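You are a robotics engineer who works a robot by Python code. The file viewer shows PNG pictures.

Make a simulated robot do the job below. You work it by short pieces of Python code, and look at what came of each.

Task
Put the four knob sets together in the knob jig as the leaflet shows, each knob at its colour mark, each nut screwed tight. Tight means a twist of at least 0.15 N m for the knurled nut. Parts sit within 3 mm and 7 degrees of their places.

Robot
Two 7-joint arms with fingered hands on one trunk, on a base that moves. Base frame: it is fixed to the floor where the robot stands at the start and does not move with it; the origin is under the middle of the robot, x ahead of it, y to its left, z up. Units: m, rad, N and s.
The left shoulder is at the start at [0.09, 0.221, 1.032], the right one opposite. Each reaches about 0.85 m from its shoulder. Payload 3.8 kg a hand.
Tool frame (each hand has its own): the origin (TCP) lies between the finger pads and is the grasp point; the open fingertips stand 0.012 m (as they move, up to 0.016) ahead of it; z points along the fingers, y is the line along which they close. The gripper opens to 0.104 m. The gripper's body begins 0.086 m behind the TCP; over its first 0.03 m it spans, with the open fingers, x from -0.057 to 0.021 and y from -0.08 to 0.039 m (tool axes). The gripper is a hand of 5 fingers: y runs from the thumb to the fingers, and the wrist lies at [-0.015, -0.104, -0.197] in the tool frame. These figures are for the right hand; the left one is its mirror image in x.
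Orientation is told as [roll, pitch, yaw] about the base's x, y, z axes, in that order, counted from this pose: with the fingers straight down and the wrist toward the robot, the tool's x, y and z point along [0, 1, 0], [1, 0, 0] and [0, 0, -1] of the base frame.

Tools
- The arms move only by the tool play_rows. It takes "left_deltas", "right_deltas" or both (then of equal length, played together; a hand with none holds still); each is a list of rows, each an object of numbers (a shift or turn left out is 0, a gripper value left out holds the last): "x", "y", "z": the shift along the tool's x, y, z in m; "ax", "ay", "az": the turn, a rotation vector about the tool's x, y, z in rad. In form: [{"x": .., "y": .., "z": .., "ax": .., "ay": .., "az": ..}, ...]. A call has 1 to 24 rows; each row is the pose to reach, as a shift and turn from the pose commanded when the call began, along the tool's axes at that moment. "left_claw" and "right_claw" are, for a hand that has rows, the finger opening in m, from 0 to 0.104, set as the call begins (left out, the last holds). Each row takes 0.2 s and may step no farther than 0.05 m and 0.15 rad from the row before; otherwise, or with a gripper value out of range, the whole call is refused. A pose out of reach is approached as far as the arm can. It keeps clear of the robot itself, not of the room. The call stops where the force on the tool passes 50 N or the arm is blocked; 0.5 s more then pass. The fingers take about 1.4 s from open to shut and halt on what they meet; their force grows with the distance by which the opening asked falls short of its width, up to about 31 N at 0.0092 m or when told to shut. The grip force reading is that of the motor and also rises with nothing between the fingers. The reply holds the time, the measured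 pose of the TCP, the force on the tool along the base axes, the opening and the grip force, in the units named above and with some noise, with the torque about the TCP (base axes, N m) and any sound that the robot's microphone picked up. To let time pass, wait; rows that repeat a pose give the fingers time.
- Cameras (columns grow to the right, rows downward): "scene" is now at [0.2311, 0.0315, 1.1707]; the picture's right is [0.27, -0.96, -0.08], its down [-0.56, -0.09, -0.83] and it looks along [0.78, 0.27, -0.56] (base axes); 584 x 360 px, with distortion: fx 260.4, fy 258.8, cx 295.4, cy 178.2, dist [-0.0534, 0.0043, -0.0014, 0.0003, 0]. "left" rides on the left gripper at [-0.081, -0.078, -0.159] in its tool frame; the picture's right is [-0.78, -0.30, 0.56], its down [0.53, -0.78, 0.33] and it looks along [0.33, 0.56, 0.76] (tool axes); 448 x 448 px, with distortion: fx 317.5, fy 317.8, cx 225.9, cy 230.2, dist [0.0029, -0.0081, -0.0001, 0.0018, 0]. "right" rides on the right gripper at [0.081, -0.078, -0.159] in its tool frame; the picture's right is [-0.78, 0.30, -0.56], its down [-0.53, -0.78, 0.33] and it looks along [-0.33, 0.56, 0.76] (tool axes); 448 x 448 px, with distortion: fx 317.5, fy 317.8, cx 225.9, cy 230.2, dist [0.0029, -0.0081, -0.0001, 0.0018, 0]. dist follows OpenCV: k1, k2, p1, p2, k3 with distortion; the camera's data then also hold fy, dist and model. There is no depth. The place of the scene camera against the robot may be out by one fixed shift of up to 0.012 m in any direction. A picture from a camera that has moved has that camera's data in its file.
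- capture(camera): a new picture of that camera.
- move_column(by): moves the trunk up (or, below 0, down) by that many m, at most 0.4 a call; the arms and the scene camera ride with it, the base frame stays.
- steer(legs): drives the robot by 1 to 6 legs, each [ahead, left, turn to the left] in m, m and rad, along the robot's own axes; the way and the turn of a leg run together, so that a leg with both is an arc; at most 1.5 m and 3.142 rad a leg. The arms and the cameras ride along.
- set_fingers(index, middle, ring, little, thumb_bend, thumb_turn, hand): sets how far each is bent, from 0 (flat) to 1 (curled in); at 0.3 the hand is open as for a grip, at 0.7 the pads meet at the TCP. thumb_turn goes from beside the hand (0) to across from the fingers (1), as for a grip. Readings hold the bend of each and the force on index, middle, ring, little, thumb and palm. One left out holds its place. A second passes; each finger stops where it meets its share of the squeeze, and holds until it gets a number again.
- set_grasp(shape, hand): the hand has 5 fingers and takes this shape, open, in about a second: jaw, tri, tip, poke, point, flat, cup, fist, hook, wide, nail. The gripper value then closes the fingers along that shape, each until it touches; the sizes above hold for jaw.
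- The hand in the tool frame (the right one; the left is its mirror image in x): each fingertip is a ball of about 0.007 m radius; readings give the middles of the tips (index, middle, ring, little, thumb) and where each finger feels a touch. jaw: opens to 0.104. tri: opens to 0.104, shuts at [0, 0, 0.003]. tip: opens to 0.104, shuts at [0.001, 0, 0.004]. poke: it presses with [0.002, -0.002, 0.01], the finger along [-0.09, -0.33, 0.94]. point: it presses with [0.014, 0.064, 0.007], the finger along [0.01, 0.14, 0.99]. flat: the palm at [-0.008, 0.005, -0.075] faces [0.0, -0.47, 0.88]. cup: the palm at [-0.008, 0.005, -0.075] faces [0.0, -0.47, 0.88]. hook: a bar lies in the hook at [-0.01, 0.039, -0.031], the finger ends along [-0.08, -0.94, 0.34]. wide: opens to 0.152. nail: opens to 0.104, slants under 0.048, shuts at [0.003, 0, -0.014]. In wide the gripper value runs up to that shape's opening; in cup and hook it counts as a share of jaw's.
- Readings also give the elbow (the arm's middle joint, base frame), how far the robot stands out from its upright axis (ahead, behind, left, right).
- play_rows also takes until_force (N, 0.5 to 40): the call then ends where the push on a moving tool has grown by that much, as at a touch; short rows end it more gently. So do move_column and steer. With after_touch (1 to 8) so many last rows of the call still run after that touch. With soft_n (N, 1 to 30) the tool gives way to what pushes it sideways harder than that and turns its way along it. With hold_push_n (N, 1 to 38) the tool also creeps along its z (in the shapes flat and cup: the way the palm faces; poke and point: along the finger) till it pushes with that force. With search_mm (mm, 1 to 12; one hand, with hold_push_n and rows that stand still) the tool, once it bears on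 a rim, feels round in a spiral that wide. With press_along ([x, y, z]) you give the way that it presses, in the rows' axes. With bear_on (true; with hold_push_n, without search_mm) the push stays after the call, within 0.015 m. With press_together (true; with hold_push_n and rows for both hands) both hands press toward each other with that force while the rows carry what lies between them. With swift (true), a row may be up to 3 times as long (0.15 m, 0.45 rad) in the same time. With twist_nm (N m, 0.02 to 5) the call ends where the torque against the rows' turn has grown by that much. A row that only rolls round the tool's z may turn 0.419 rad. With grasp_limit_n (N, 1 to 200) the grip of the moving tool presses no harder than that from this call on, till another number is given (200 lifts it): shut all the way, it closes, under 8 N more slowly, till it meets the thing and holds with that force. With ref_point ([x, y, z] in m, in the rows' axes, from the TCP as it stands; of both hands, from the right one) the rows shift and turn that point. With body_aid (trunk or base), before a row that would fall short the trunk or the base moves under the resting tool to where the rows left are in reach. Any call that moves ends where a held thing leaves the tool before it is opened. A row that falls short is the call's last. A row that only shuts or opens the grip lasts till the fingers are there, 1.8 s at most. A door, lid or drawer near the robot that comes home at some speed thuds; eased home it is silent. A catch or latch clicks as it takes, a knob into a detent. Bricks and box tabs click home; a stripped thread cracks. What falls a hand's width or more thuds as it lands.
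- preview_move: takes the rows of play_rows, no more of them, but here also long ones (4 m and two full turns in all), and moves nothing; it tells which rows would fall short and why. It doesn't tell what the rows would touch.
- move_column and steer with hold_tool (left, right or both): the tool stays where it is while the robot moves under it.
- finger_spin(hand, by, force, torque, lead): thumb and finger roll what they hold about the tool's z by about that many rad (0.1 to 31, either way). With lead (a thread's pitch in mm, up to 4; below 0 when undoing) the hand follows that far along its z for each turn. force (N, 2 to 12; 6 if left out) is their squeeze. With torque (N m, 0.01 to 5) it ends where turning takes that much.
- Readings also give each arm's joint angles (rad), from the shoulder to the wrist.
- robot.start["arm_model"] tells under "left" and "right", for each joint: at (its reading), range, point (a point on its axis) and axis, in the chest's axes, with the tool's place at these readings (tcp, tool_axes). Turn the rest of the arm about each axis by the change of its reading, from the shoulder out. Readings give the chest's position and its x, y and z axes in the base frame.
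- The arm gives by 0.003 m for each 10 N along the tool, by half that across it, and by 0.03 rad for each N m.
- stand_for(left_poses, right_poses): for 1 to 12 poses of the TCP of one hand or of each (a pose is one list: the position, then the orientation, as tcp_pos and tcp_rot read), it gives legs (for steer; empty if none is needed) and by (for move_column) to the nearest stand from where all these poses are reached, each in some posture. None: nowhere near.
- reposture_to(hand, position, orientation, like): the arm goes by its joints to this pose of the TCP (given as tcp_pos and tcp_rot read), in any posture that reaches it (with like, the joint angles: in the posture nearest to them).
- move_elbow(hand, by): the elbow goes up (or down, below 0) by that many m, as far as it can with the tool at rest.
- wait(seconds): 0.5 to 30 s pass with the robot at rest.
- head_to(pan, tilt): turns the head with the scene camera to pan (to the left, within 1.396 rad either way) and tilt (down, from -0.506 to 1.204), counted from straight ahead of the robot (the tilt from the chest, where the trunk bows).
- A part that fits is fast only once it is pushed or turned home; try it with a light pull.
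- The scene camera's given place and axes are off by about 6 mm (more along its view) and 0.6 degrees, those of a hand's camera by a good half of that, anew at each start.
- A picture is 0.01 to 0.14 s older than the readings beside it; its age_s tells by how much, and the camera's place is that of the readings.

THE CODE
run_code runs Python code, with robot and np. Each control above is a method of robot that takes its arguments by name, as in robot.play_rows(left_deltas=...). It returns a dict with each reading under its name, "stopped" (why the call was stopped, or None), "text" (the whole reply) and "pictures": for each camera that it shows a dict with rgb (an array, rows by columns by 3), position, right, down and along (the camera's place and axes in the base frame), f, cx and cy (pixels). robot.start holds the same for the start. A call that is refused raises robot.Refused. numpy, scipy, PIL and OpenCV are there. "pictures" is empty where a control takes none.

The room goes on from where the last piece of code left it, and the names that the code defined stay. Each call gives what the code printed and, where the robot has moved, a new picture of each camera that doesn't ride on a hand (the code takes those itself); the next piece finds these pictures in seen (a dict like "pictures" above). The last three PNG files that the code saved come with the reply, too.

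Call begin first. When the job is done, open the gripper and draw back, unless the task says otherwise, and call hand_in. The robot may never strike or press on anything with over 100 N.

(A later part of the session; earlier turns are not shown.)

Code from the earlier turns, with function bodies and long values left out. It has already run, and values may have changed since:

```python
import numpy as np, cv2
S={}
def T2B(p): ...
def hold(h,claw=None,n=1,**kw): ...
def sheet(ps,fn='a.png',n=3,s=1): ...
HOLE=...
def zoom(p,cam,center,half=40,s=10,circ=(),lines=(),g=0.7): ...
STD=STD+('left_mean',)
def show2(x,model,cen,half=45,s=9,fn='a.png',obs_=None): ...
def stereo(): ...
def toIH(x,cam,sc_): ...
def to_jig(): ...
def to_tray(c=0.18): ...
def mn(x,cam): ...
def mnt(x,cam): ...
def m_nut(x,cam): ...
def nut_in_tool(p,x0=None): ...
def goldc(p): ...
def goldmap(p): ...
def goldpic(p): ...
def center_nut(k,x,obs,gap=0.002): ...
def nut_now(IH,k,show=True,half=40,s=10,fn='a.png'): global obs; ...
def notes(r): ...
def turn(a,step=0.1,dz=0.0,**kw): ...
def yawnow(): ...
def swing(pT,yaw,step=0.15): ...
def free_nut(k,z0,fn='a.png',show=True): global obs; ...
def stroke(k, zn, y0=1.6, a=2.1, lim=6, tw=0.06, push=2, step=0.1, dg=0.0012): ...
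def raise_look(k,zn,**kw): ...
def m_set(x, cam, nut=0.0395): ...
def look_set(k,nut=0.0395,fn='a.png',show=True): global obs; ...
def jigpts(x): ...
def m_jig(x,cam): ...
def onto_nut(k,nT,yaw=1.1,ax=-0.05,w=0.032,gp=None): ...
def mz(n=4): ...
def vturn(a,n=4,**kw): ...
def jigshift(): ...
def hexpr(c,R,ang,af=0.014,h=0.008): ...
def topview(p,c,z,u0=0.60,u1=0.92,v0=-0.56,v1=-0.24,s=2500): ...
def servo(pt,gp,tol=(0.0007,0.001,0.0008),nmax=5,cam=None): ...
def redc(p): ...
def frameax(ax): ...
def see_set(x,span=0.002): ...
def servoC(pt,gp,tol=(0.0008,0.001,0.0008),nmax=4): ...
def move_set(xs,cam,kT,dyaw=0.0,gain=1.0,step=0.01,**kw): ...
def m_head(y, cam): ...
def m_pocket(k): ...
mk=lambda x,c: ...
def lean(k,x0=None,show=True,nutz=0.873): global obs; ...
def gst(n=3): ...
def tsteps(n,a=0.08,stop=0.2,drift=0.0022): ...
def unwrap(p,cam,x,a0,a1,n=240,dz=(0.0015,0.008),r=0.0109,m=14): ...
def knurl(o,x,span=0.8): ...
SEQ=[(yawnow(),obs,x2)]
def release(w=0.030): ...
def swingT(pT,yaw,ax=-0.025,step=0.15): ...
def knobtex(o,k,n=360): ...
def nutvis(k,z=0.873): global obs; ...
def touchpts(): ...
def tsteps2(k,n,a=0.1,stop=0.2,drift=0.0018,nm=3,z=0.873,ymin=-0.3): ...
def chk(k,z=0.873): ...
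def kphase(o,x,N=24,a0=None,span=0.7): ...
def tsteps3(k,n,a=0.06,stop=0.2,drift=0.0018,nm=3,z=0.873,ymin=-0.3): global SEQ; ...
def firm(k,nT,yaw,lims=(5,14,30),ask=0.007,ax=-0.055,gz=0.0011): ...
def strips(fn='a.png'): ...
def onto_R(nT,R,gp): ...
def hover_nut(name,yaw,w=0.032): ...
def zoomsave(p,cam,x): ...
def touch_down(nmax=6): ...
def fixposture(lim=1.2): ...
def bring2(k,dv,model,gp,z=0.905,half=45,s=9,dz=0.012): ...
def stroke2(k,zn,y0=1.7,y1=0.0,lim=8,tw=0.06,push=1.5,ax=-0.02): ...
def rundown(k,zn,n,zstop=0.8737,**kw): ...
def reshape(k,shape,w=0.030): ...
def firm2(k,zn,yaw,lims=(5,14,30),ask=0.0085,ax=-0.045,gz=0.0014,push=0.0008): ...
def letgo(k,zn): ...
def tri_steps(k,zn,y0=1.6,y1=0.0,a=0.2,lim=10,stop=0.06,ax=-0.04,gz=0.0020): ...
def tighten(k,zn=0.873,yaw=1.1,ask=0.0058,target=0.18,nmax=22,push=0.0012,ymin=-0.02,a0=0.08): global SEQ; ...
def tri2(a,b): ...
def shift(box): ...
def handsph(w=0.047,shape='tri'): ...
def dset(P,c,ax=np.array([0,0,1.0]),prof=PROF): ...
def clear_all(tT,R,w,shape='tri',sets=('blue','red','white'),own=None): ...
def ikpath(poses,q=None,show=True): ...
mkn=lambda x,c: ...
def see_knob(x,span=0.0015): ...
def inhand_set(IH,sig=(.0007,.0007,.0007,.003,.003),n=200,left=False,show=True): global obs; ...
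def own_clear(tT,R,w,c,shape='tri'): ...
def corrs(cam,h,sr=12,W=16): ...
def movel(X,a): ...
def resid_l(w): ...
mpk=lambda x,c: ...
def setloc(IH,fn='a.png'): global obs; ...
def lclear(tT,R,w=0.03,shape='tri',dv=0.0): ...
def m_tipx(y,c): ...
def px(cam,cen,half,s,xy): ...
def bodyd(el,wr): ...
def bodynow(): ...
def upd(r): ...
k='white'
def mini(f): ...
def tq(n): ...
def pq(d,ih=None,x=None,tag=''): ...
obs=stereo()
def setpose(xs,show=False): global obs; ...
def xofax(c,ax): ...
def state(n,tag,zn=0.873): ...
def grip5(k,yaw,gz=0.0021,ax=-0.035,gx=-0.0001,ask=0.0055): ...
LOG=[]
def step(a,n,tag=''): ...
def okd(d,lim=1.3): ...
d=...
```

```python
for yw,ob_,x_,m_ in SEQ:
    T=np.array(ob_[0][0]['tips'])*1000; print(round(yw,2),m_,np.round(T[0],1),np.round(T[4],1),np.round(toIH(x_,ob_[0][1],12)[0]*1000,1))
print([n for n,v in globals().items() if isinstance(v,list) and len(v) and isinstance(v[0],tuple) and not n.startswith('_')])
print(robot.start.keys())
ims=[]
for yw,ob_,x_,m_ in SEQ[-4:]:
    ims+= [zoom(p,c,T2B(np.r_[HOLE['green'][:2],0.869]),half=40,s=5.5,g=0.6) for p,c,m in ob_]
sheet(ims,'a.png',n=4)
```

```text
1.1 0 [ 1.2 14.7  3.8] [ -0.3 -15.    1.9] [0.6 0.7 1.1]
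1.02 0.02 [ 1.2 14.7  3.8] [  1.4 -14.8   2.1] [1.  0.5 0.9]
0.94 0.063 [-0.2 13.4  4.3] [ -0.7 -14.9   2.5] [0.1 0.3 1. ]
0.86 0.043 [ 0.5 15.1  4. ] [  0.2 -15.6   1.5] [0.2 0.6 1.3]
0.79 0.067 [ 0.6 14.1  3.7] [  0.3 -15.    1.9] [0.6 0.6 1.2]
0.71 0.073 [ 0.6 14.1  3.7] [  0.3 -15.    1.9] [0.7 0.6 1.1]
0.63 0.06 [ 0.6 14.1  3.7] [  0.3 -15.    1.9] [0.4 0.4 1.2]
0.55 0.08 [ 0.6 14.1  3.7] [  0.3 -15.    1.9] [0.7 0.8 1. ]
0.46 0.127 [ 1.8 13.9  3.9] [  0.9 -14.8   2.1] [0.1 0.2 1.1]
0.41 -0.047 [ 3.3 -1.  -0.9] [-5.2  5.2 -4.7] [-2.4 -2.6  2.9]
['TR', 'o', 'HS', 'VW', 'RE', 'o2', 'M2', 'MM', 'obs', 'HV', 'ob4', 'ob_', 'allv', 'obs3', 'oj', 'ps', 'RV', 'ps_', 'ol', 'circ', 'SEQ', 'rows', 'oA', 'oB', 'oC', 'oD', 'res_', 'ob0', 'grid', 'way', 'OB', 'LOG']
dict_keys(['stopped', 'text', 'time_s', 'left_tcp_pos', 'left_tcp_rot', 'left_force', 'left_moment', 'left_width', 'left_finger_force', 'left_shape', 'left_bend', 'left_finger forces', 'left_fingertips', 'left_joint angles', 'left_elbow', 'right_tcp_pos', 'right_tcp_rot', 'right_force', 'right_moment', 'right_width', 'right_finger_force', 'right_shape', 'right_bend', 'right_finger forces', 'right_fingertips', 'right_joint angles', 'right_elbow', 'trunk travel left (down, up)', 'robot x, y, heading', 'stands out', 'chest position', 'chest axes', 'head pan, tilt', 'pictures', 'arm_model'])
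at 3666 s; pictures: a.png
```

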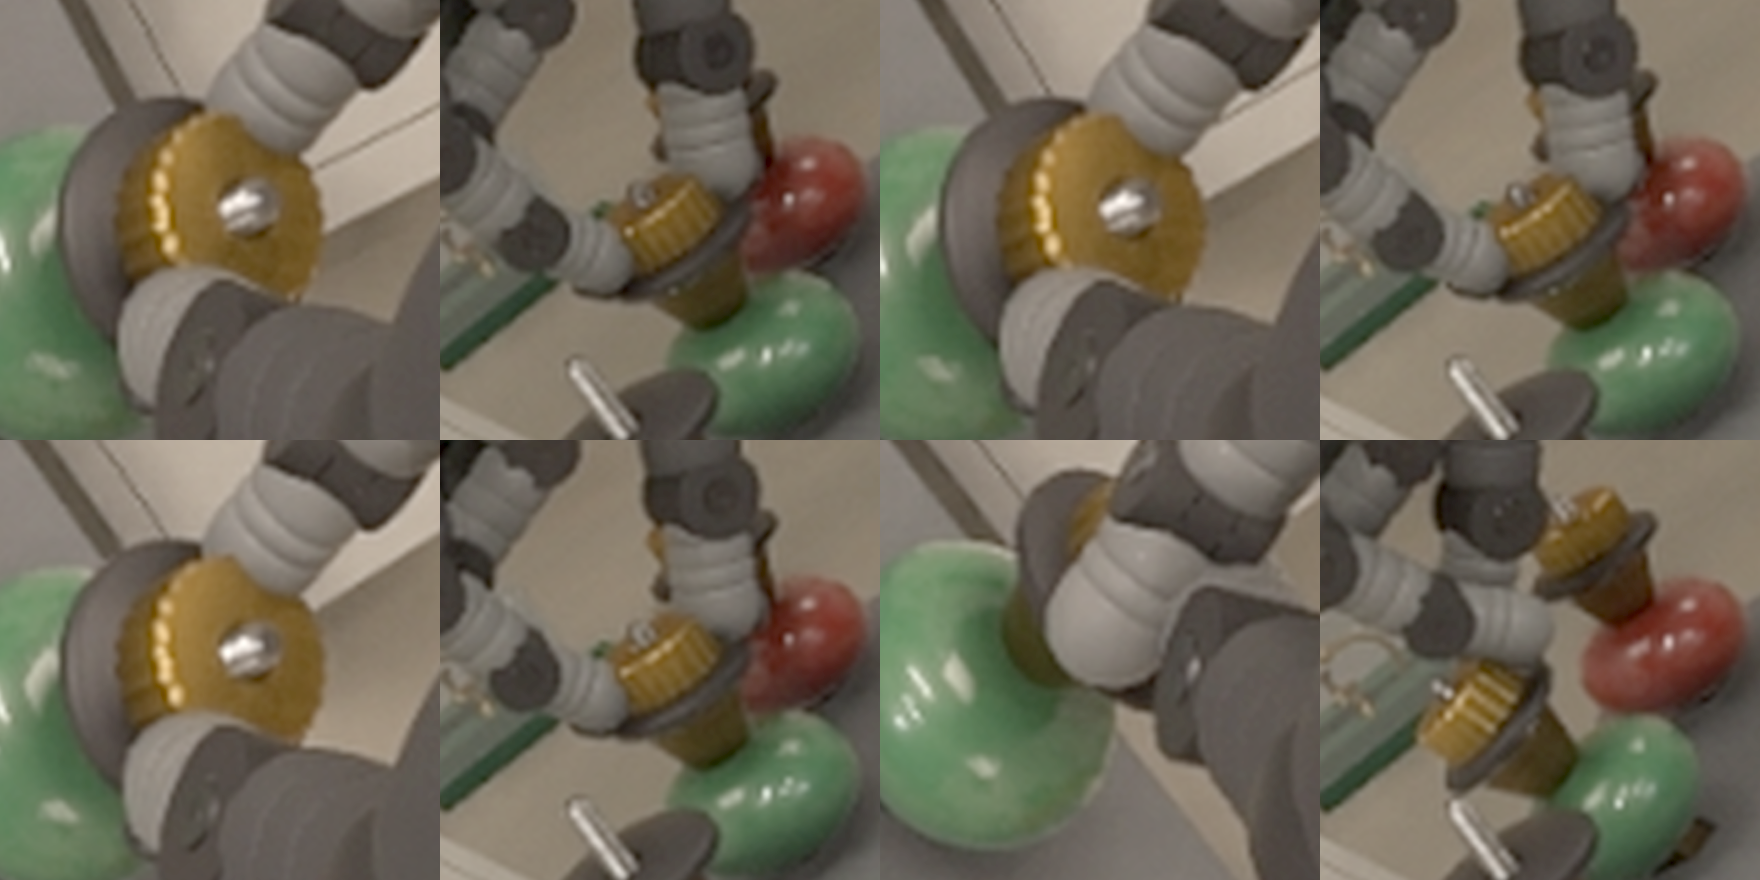

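```python
for i in range(5):
    d=step(0.04,4)
    if not okd(d,1.6) or d['m']>0.09: break
sheet([zoom(p,c,T2B(d['x'][:3]-[0,0,0.004]),half=45,s=10,g=0.6) for p,c,m in obs],'a.png',n=2)
```

```text
a0.040 yaw 1.114 Mz 0.035(n4) Mxy [0.02 0.  ] F [-0.3 -0.1  3.6] f [13.  10.2] I [ 1.3 10.9  4.4] T [ -2.2 -12.6   2.8] tI [ 1.4 10.8  6.3] tT [ -2.1 -10.6   4.4] nut [ 1.  -0.8  2.4] [0.  0.4] 0.8728
a0.040 yaw 1.074 Mz 0.018(n4) Mxy [0.05 0.  ] F [-0.1  0.4  3.3] f [11.2  9.5] I [ 1.2 11.4  3.9] T [ -2.1 -12.8   3. ] tI [ 1.9 11.3  7. ] tT [ -2.  -11.3   4.4] nut [ 1.4 -0.5  2.4] [-0.4  0.7] 0.8728
at 3673 s; pictures: scene, a.png
```

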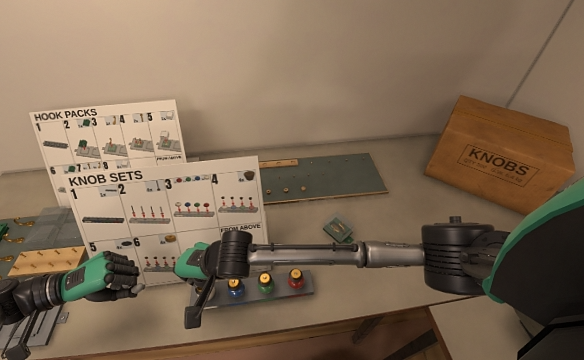

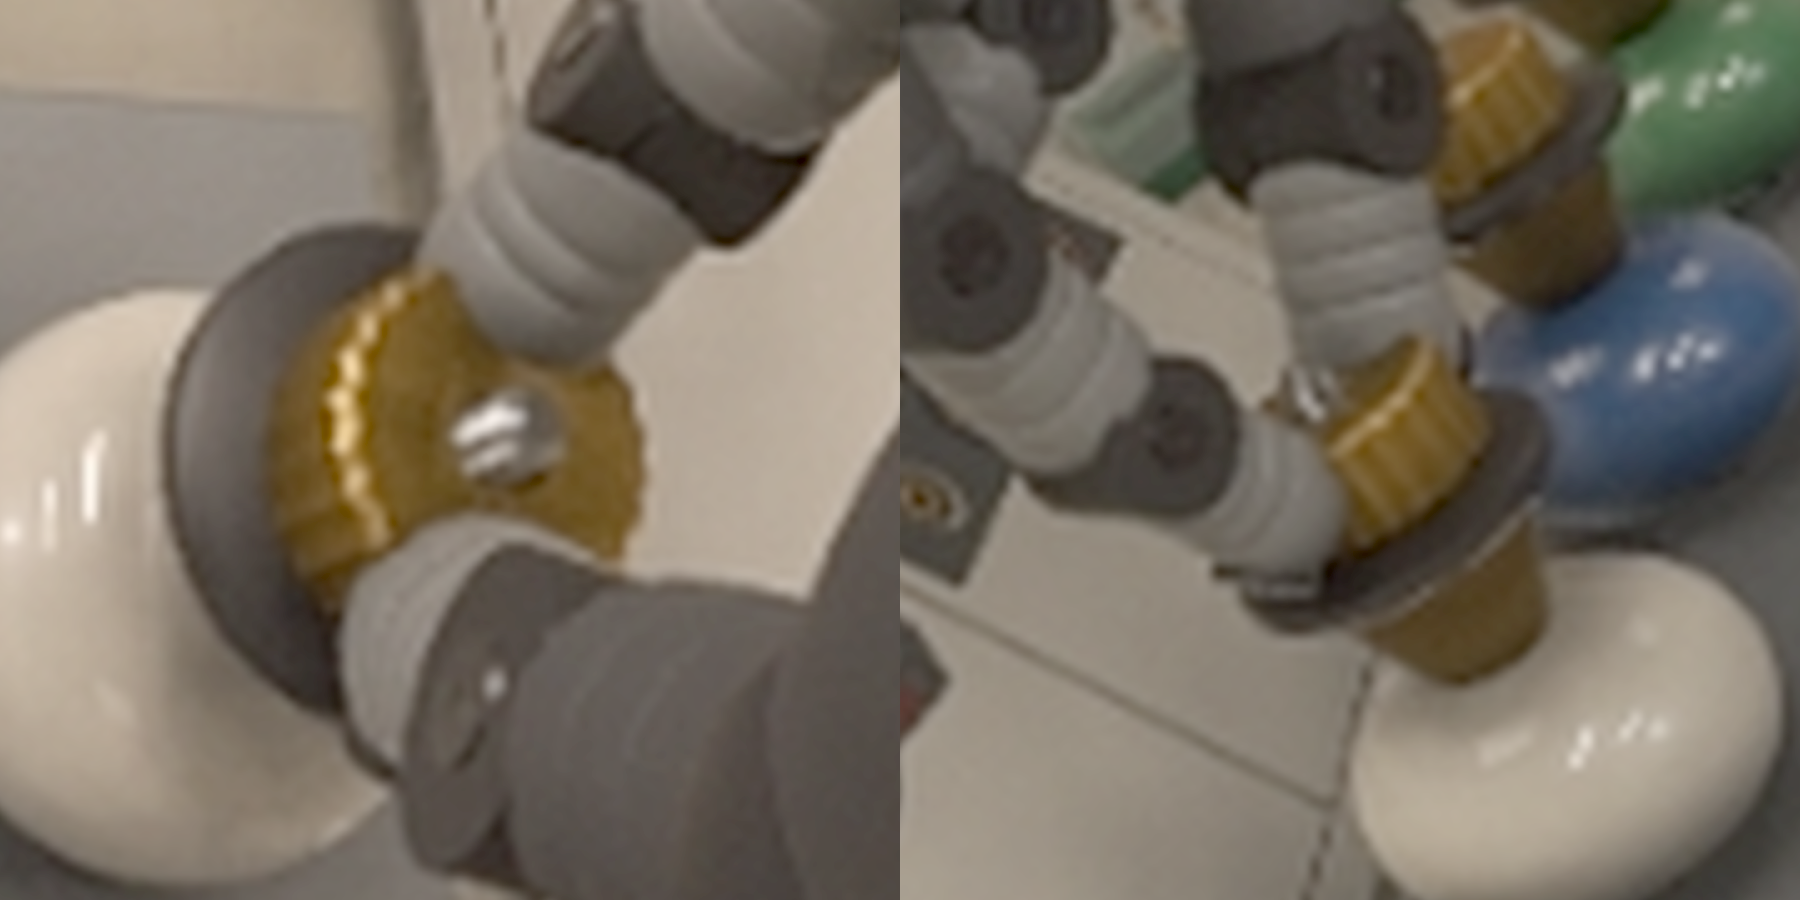

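```python
x,ih=letgo(k,0.873)
xs,a,nt=setpose(np.r_[HOLE[k][:2],0.834,0,0])
d=grip5(k,1.45,gz=0.0013,ax=-0.045,gx=0.0001,ask=0.0062)
show2(d['x'],m_nut,T2B(d['x'][:3]-[0,0,0.006]),half=36,s=12)
```

```text
yaw 1.076 M [-0.005 -0.005  0.005] F [-0.1 -0.1 -0.2] w 0.0284 f 0.0 0.1 0.0 I [-0.1 22.2  4.3] T [ -0.3 -22.2   2.8] 
    nut in tool [ 1.  -1.   1.7] off [-0.1  0. ] 0.8732 0.133
  axis [-0.021  0.012  1.   ] lean 1.4 nut-hole [-0.3  0.2 52.5] in tool [ 1.2 -0.9  1.5] sc 0.122
nut - wanted, tool mm [0.2 0.  0.1] 1
5N yaw 1.452 Mz 0.003(n6) Mxy [0.01 0.02] F [-0.1  0.3 -0.1] f [5.6 5.1] I [ 0.1 13.7  5.2] T [ -0.1 -16.1   4. ] tI [0.9 9.9 4.7] tT [ -0.8 -12.2   2.9] nut [ 0.5 -0.6  1.7] [-0.  -0.4] 0.8728
at 3687 s; pictures: scene, a.png
```

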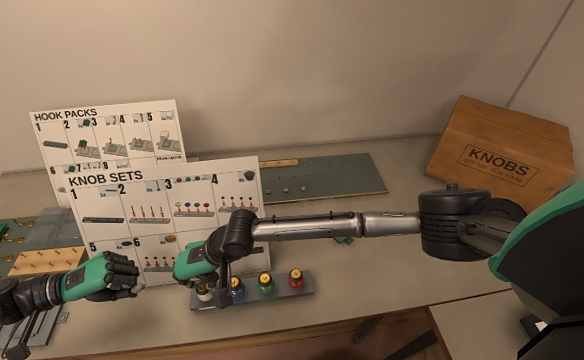

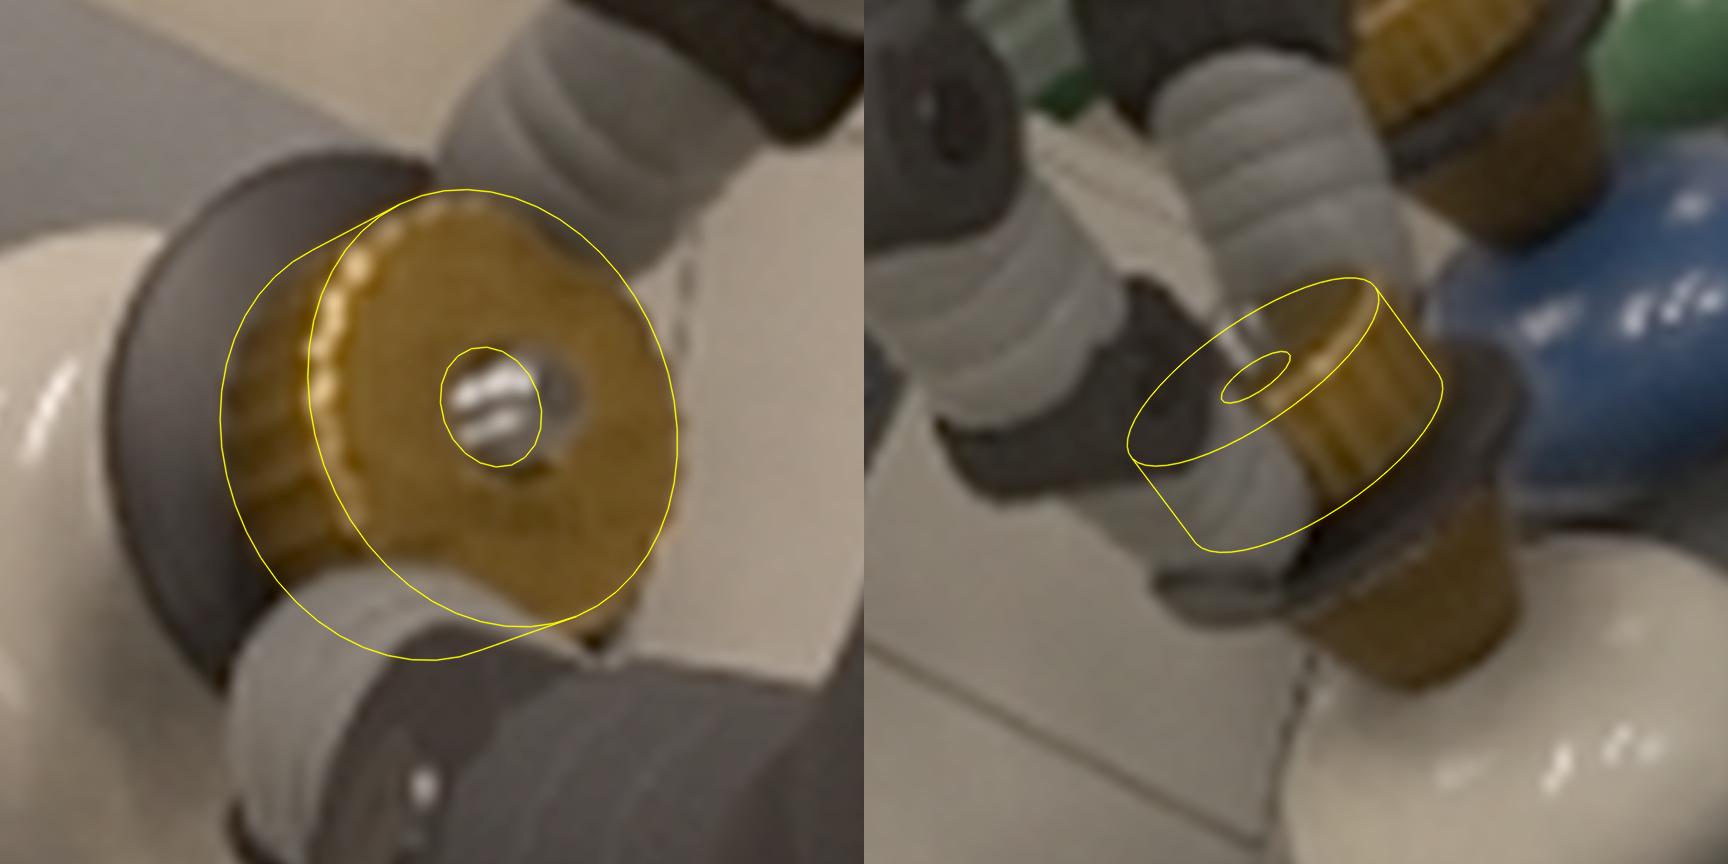

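```python
hold('right',None,n=1,grasp_limit_n=14); d=state(3,'14N'); print(d['w'])
if abs(d['ih'][0]-0.3)<0.7 and d['w']>0.0145:
    hold('right',None,n=1,grasp_limit_n=31); d=state(3,'31N'); print(d['w'],S['right_finger_force'])
sheet([zoom(p,c,T2B(np.r_[HOLE[k][:2],0.868]),half=45,s=10,g=0.6) for p,c,m in obs],'a.png',n=2)
```

```text
14N yaw 1.452 Mz -0.023(n3) Mxy [0.02 0.  ] F [-0.   0.5  2.1] f [14.  11.9] I [ 0.3 10.5  3.3] T [ -1.1 -13.5   1.1] tI [1.4 8.7 4. ] tT [ -1.  -11.8   1.8] nut [ 0.2 -1.8  2. ] [-0.2 -1.5] 0.8734
0.0116
at 3689 s; pictures: scene, a.png
```

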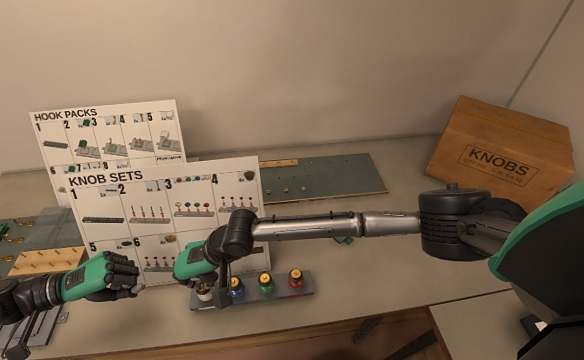

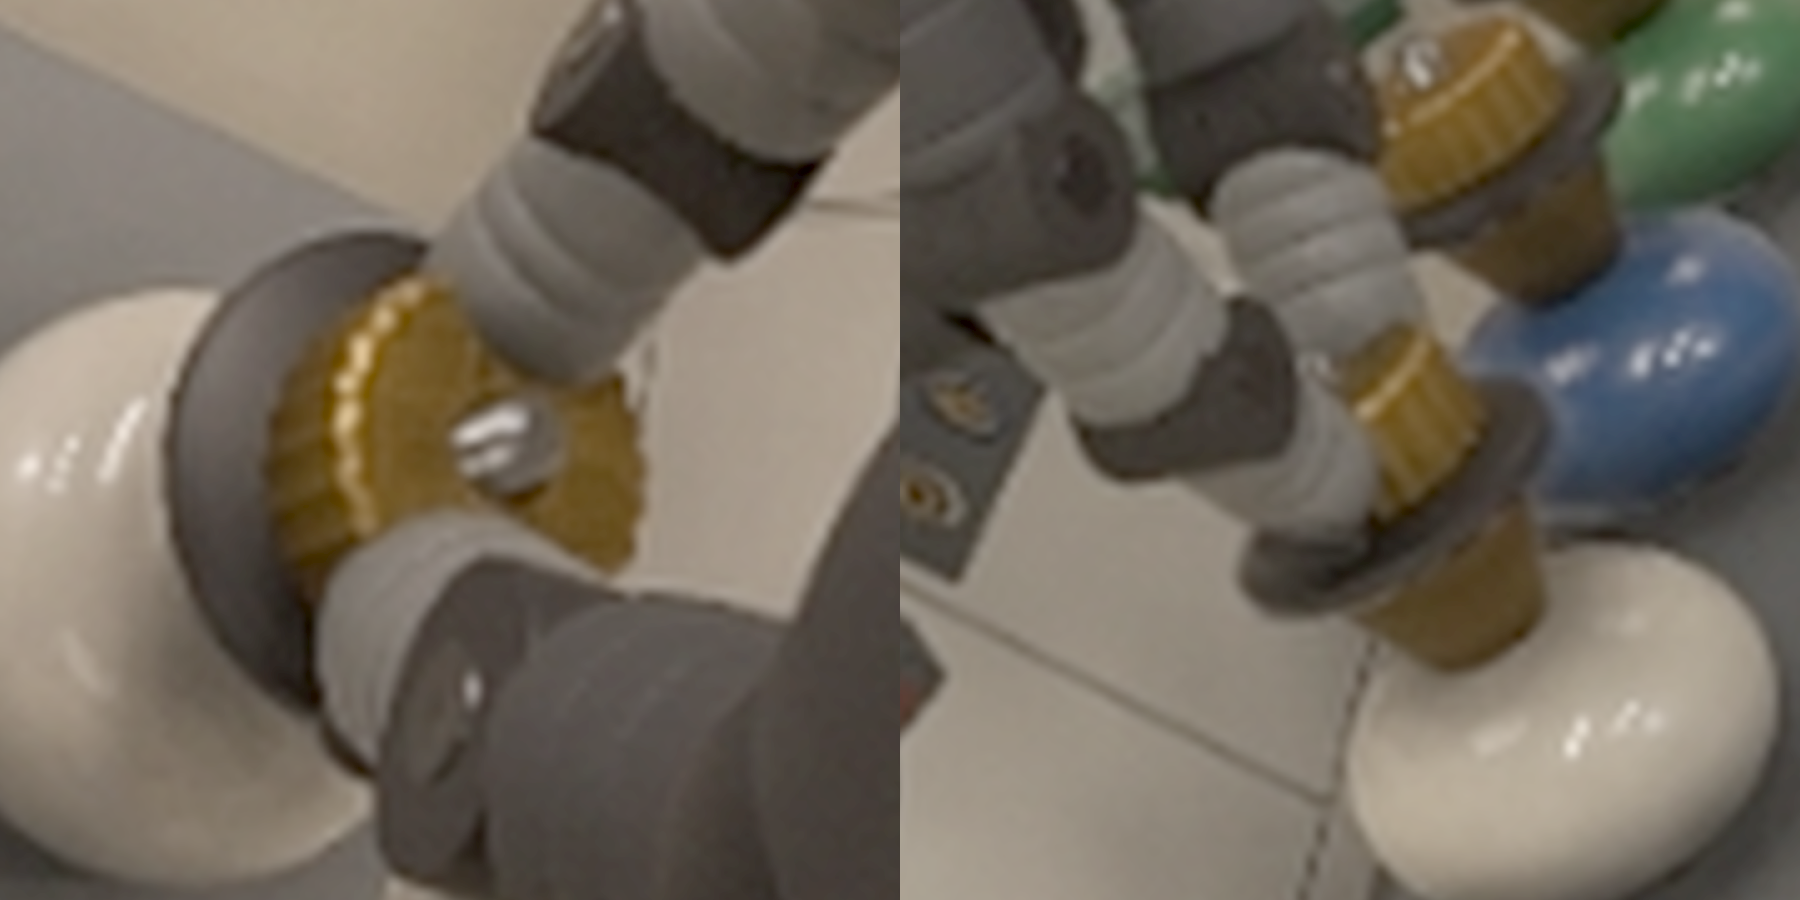

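```python
LOG=[(k,yawnow(),d,obs)]
for i in range(8):
    d=step(0.06 if d['m']<0.05 else 0.03,4)
    if not okd(d,1.4) or d['m']>0.075: break
SEQ=[(y_,o_,d_['x'],d_['m']) for _,y_,d_,o_ in LOG]; strips('b.png')
print([tuple(np.round(kphase(o_[1],x_,a0=np.pi/2+0.9,span=0.55),3)) for y_,o_,x_,m_ in SEQ])
sheet([zoom(p,c,T2B(np.r_[HOLE[k][:2],0.868]),half=45,s=10,g=0.6) for p,c,m in obs],'a.png',n=2)
```

```text
a0.060 yaw 1.396 Mz -0.018(n4) Mxy [-0.01  0.  ] F [0.  0.3 1.1] f [12.6 12.3] I [ 0.3 10.5  3.3] T [ -1.6 -13.6   1.7] tI [0.5 8.7 4. ] tT [ -1.2 -12.    3. ] nut [-0.1 -1.7  2.2] [ 0.3 -1.2] 0.8734
a0.060 yaw 1.333 Mz 0.013(n4) Mxy [ 0.01 -0.01] F [-0.2  0.2  0.9] f [12.6 12.2] I [ 0.3 10.5  3.3] T [ -2.9 -13.2   1.8] tI [0.8 9.2 4.2] tT [ -1.7 -11.    1.8] nut [ 0.  -1.7  2.3] [ 0.1 -1.1] 0.873
a0.060 yaw 1.275 Mz 0.012(n4) Mxy [0.02 0.  ] F [0.  0.4 2.9] f [14.1 12.6] I [ 0.3 10.5  3.3] T [ -2.5 -13.5   1.9] tI [1.  9.  4.1] tT [ -1.8 -12.    2.9] nut [-0.  -1.5  2.5] [-0.4 -0.8] 0.8729
a0.060 yaw 1.213 Mz 0.025(n4) Mxy [0.   0.02] F [-0.1  0.6  2.9] f [14.9 12.4] I [ 0.3 10.5  3.3] T [ -2.5 -13.5   1.9] tI [1.  9.  4.9] tT [ -1.5 -12.2   3.2] nut [-0.3 -1.3  2.5] [-0.1 -0.7] 0.8729
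a0.060 yaw 1.156 Mz 0.023(n4) Mxy [-0.01 -0.  ] F [0.1 0.3 1.4] f [13.2 12.7] I [ 1.5 10.2  3.8] T [ -2.2 -12.8   2. ] tI [1.8 9.6 3.9] tT [ -1.4 -11.    2.2] nut [ 0.4 -0.9  2.7] [-0.3 -0.6] 0.8727
a0.060 yaw 1.092 Mz 0.035(n4) Mxy [-0.    0.02] F [ 0.4 -0.2  0.8] f [13.5 13.2] I [ 2.2 10.7  4.3] T [  0.1 -12.4   1.6] tI [ 2.3 10.   3.9] tT [  0.2 -10.9   1.9] nut [ 0.7 -0.8  2.6] [-0.7 -0.1] 0.8728
a0.060 yaw 1.036 Mz 0.035(n4) Mxy [-0.02 -0.01] F [ 0.2 -0.1  1. ] f [13.6 13.3] I [ 2.2 10.7  4.3] T [ -0.9 -12.5   2.1] tI [ 1.8 10.5  3.8] tT [ -1.1 -11.3   2. ] nut [ 0.6 -0.6  2.6] [-0.2  0. ] 0.8728
a0.060 yaw 0.976 Mz 0.065(n4) Mxy [ 0.02 -0.  ] F [ 0.6 -0.1  1. ] f [13.3 12.9] I [ 2.2 10.7  4.3] T [ -0.8 -11.8   1.7] tI [ 2.4 10.   4.2] tT [ -0.2 -11.2   2.2] nut [ 1.1 -0.7  2.5] [-1.   0.1] 0.8728
[(np.float64(-0.125), np.float64(1.967)), (np.float64(0.109), np.float64(1.687)), (np.float64(0.071), np.float64(1.677)), (np.float64(0.006), np.float64(1.681)), (np.float64(-0.016), np.float64(1.173)), (np.float64(-0.049), np.float64(1.19)), (np.float64(0.117), np.float64(1.484)), (np.float64(0.121), np.float64(1.676)), (np.float64(0.044), np.float64(1.394))]
at 3716 s; pictures: scene, b.png, a.png
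```

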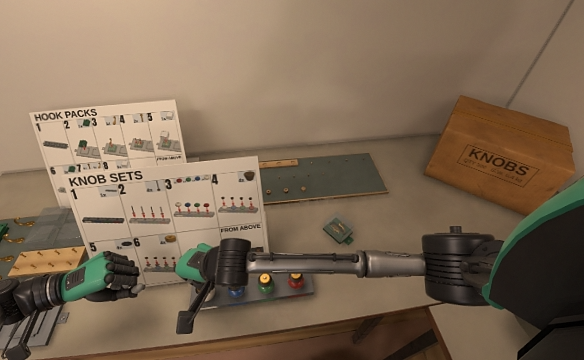

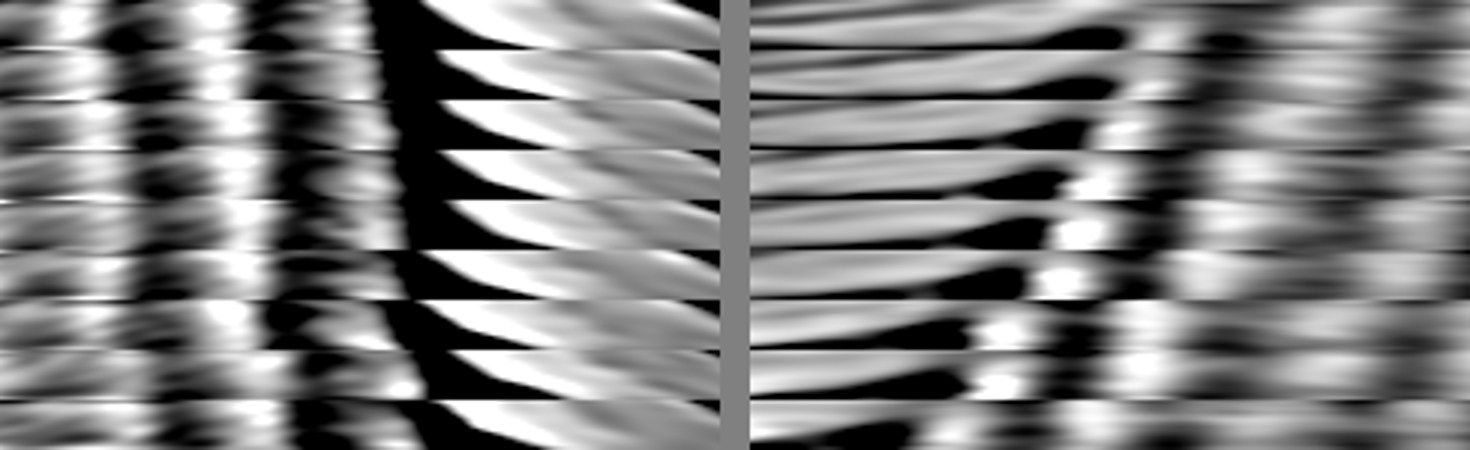

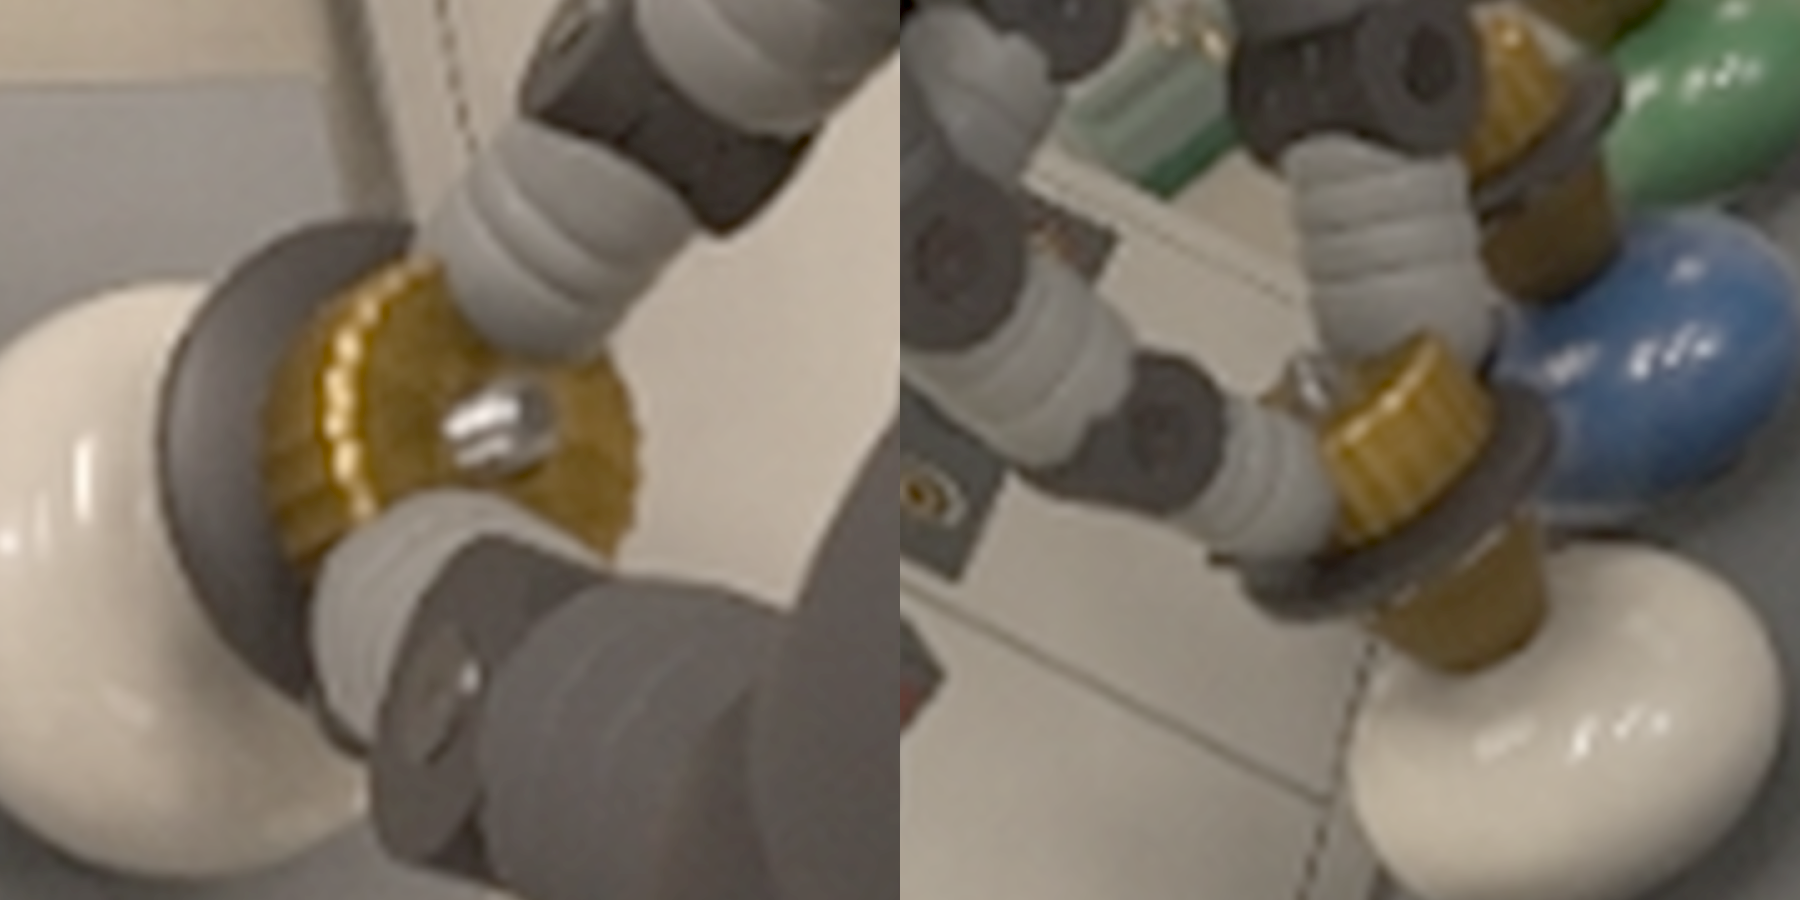

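```python
for i in range(8):
    d=step(0.035,6)
    if not okd(d,1.4) or d['m']>0.10: break
SEQ=[(y_,o_,d_['x'],d_['m']) for _,y_,d_,o_ in LOG[8:]]; strips('b.png')
print([tuple(np.round(kphase(o_[1],x_,a0=np.pi/2+0.8,span=0.55),3).tolist()) for y_,o_,x_,m_ in SEQ])
sheet([zoom(p,c,T2B(np.r_[HOLE[k][:2],0.868]),half=45,s=10,g=0.6) for p,c,m in obs],'a.png',n=2)
```

```text
a0.035 yaw 0.937 Mz 0.033(n6) Mxy [-0.02 -0.  ] F [ 0.3 -0.6  1.1] f [12.3 13.1] I [ 2.2 10.7  4.3] T [ -0.2 -12.6   2.1] tI [ 2.1 10.3  4. ] tT [ -0.3 -11.1   3.3] nut [ 0.9 -0.8  2.6] [-0.7 -0.2] 0.8729
a0.035 yaw 0.907 Mz 0.058(n6) Mxy [-0.01  0.  ] F [ 0.4 -0.1  1. ] f [13.3 13.4] I [ 2.2 10.7  4.3] T [ -0.8 -12.1   2. ] tI [ 1.8 10.   3.9] tT [ -0.3 -11.1   3. ] nut [ 0.9 -0.5  2.5] [-0.8 -0. ] 0.8729
a0.035 yaw 0.868 Mz 0.060(n6) Mxy [-0.01 -0.  ] F [ 0.6 -0.3  0.8] f [13.4 13.4] I [ 2.2 10.7  4.3] T [ -0.5 -12.    1.8] tI [ 2.  10.3  4. ] tT [ -0.2 -11.    3.1] nut [ 1.  -0.5  2.7] [-1.   0.2] 0.8729
a0.035 yaw 0.833 Mz 0.062(n6) Mxy [-0.03  0.  ] F [ 0.4 -0.2  1.1] f [13.2 13.8] I [ 2.2 10.7  4.3] T [ -1.1 -12.3   2. ] tI [1.8 9.9 4.1] tT [ -0.1 -10.9   3. ] nut [ 0.9 -0.4  2.3] [-0.6  0.2] 0.873
a0.035 yaw 0.800 Mz 0.057(n6) Mxy [-0.05  0.02] F [ 0.4 -0.7  1. ] f [12.8 13.9] I [ 2.2 10.7  4.3] T [ -1.1 -12.3   2. ] tI [2.1 9.9 4. ] tT [  0.4 -11.1   2.8] nut [ 0.6 -0.7  2.6] [-0.3 -0.2] 0.8727
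a0.035 yaw 0.762 Mz 0.063(n6) Mxy [0.   0.01] F [ 0.6 -0.4  0.8] f [13.4 14. ] I [ 2.2 10.7  4.3] T [ -0.  -12.    2.2] tI [ 2.  10.   4.1] tT [ -0.1 -10.8   3.2] nut [ 0.8 -0.5  2.7] [-0.5  0.2] 0.8728
a0.035 yaw 0.727 Mz 0.065(n6) Mxy [-0. -0.] F [ 0.6 -0.2  1.2] f [13.6 13.2] I [ 2.2 10.7  4.3] T [  0.1 -12.3   2.5] tI [ 1.8 10.4  4. ] tT [  0.  -11.5   2.9] nut [ 0.9 -1.   2.6] [-0.6 -0.2] 0.8729
a0.035 yaw 0.700 Mz 0.072(n6) Mxy [-0.01  0.01] F [0.4 0.1 1.2] f [12.8 13.1] I [ 2.2 10.7  4.3] T [ -0.5 -12.6   2.5] tI [1.8 9.9 4.1] tT [  0.1 -11.2   3.1] nut [ 0.4 -0.9  2.8] [-0.3 -0.5] 0.8727
[(-0.003, 1.5), (-0.042, 1.992), (-0.05, 1.711), (-0.082, 1.69), (-0.117, 1.795), (0.118, 1.716), (0.082, 1.391), (0.041, 1.841), (0.044, 1.534)]
at 3749 s; pictures: scene, b.png, a.png
```

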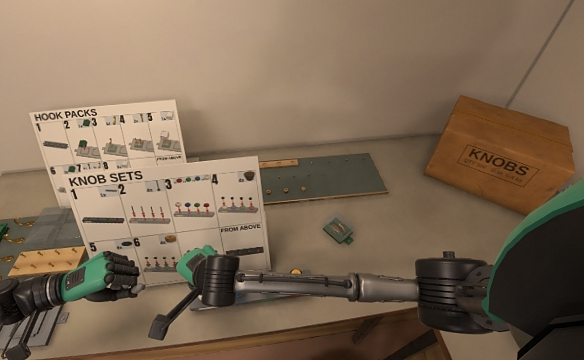

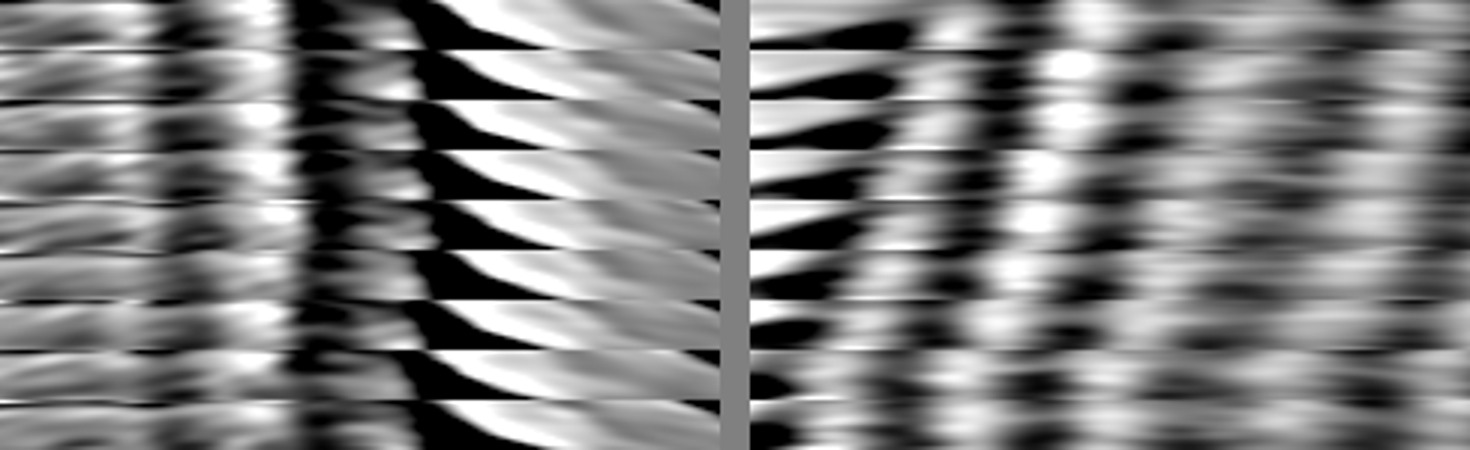

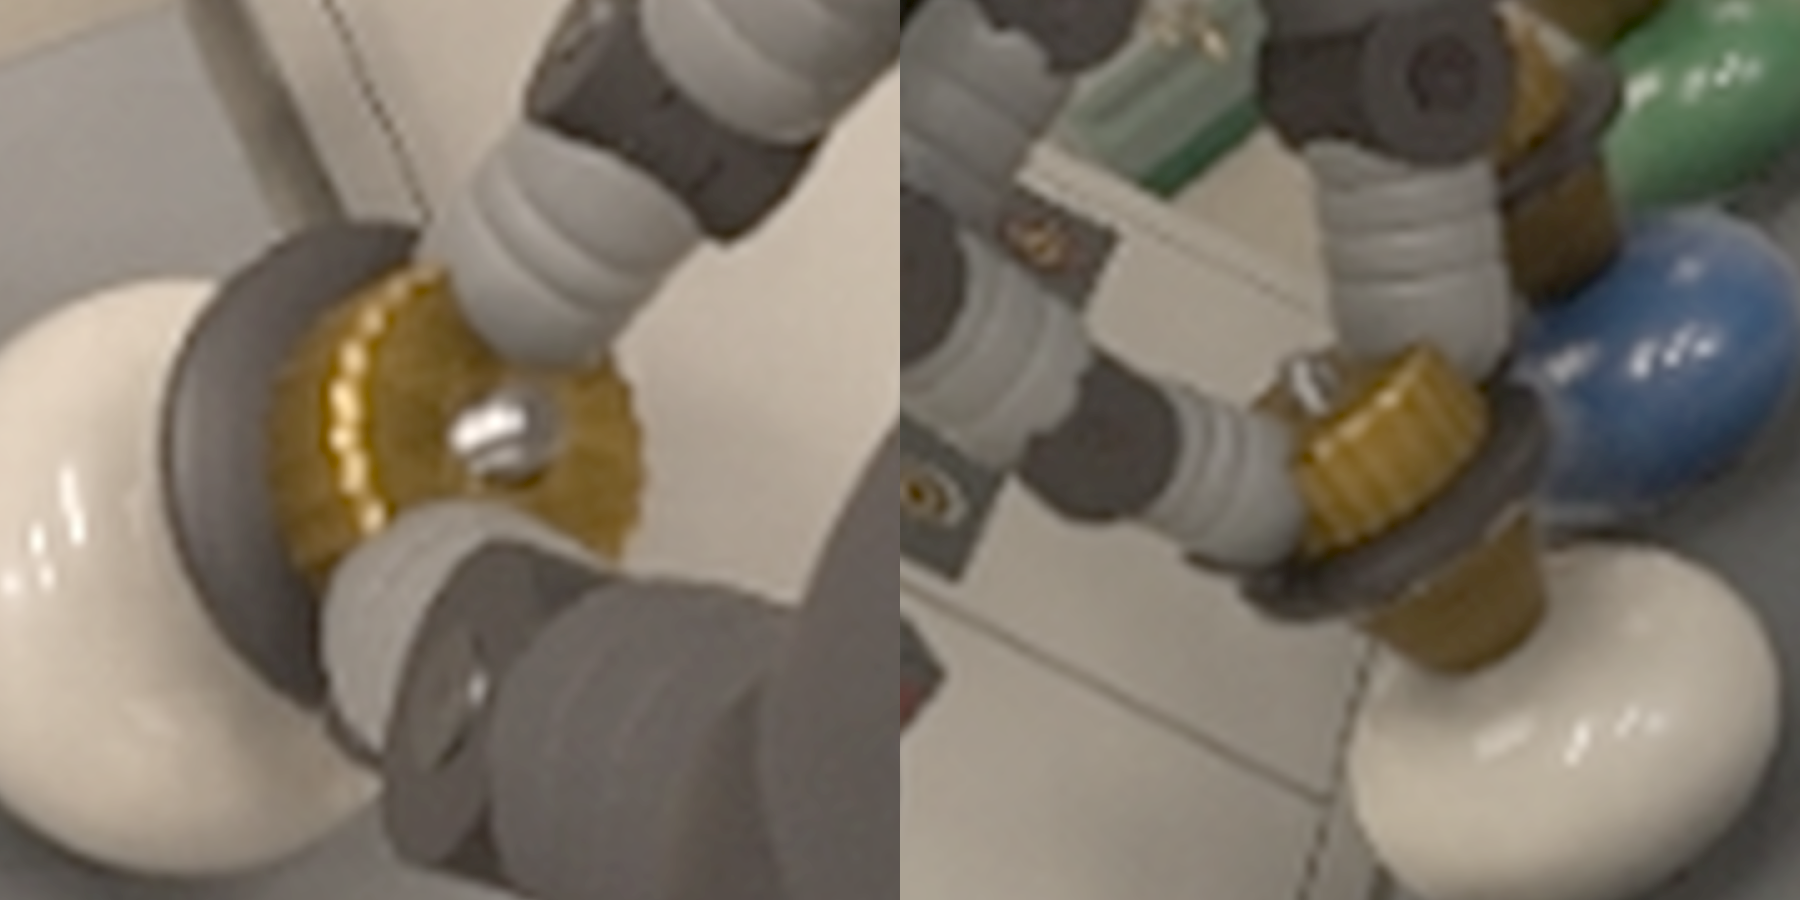

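```python
n0=len(LOG)-1
for i in range(6):
    if bodynow()<0.225: print('body'); break
    d=step(0.03,6)
    if not okd(d,1.4) or d['m']>0.095: break
print(bodynow())
SEQ=[(y_,o_,d_['x'],d_['m']) for _,y_,d_,o_ in LOG[n0:]]; strips('b.png')
print([tuple(np.round(kphase(o_[1],x_,a0=np.pi/2+0.7,span=0.55),3).tolist()) for y_,o_,x_,m_ in SEQ])
sheet([zoom(p,c,T2B(np.r_[HOLE[k][:2],0.868]),half=45,s=10,g=0.6) for p,c,m in obs],'a.png',n=2)
```

```text
a0.030 yaw 0.667 Mz 0.065(n6) Mxy [ 0.01 -0.  ] F [1.  0.2 1. ] f [13.7 12.5] I [ 2.2 10.7  4.3] T [ -0.5 -12.6   2.5] tI [ 2.  10.3  4. ] tT [ -1.2 -11.    2.6] nut [ 0.6 -0.4  2.7] [-1.1  0.5] 0.873
a0.030 yaw 0.638 Mz 0.052(n6) Mxy [ 0.01 -0.02] F [ 0.6 -0.   0.8] f [14.3 13.5] I [ 2.2 10.7  4.3] T [  0.1 -13.4   1.8] tI [ 2.1 10.1  3.8] tT [ -0.  -10.9   2.4] nut [ 0.2 -0.6  2.7] [-0.3 -0.1] 0.8728
a0.030 yaw 0.611 Mz 0.063(n6) Mxy [ 0.01 -0.  ] F [0.4 0.  0.9] f [13.1 13. ] I [ 2.2 10.7  4.3] T [ -2.7 -13.2   2.3] tI [1.8 9.9 4. ] tT [ -1.1 -10.8   2.8] nut [ 0.  -0.5  2.8] [-0.  -0.1] 0.8727
a0.030 yaw 0.578 Mz 0.065(n6) Mxy [-0.03  0.02] F [ 0.1 -0.4  1.1] f [12.7 13.6] I [ 2.2 10.7  4.3] T [ -2.4 -12.9   2.3] tI [ 1.  10.   3.8] tT [ -1.2 -10.7   3.2] nut [ 0.2 -0.5  2.5] [0.1 0. ] 0.8728
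a0.030 yaw 0.549 Mz 0.072(n6) Mxy [-0.03  0.01] F [ 0.2 -0.3  0.8] f [13.3 13.9] I [ 2.2 10.7  4.3] T [ -1.7 -12.4   2.2] tI [1.3 9.9 3.9] tT [ -0.9 -11.    3.1] nut [ 0.3 -0.6  2.7] [ 0.1 -0. ] 0.8728
a0.030 yaw 0.515 Mz 0.062(n6) Mxy [-0.01  0.02] F [ 0.4 -0.2  1.1] f [12.5 12.8] I [ 2.2 10.7  4.3] T [ -1.7 -12.4   2.2] tI [ 0.8 10.   4.2] tT [ -1.2 -10.7   2.9] nut [ 0.1 -1.1  2.7] [-0.5 -0.4] 0.8728
0.23581368838325237
[(0.008, 2.07), (-0.033, 2.053), (-0.07, 2.064), (-0.059, 2.483), (-0.068, 1.684), (-0.129, 2.001), (0.11, 1.804)]
at 3774 s; pictures: scene, b.png, a.png
```

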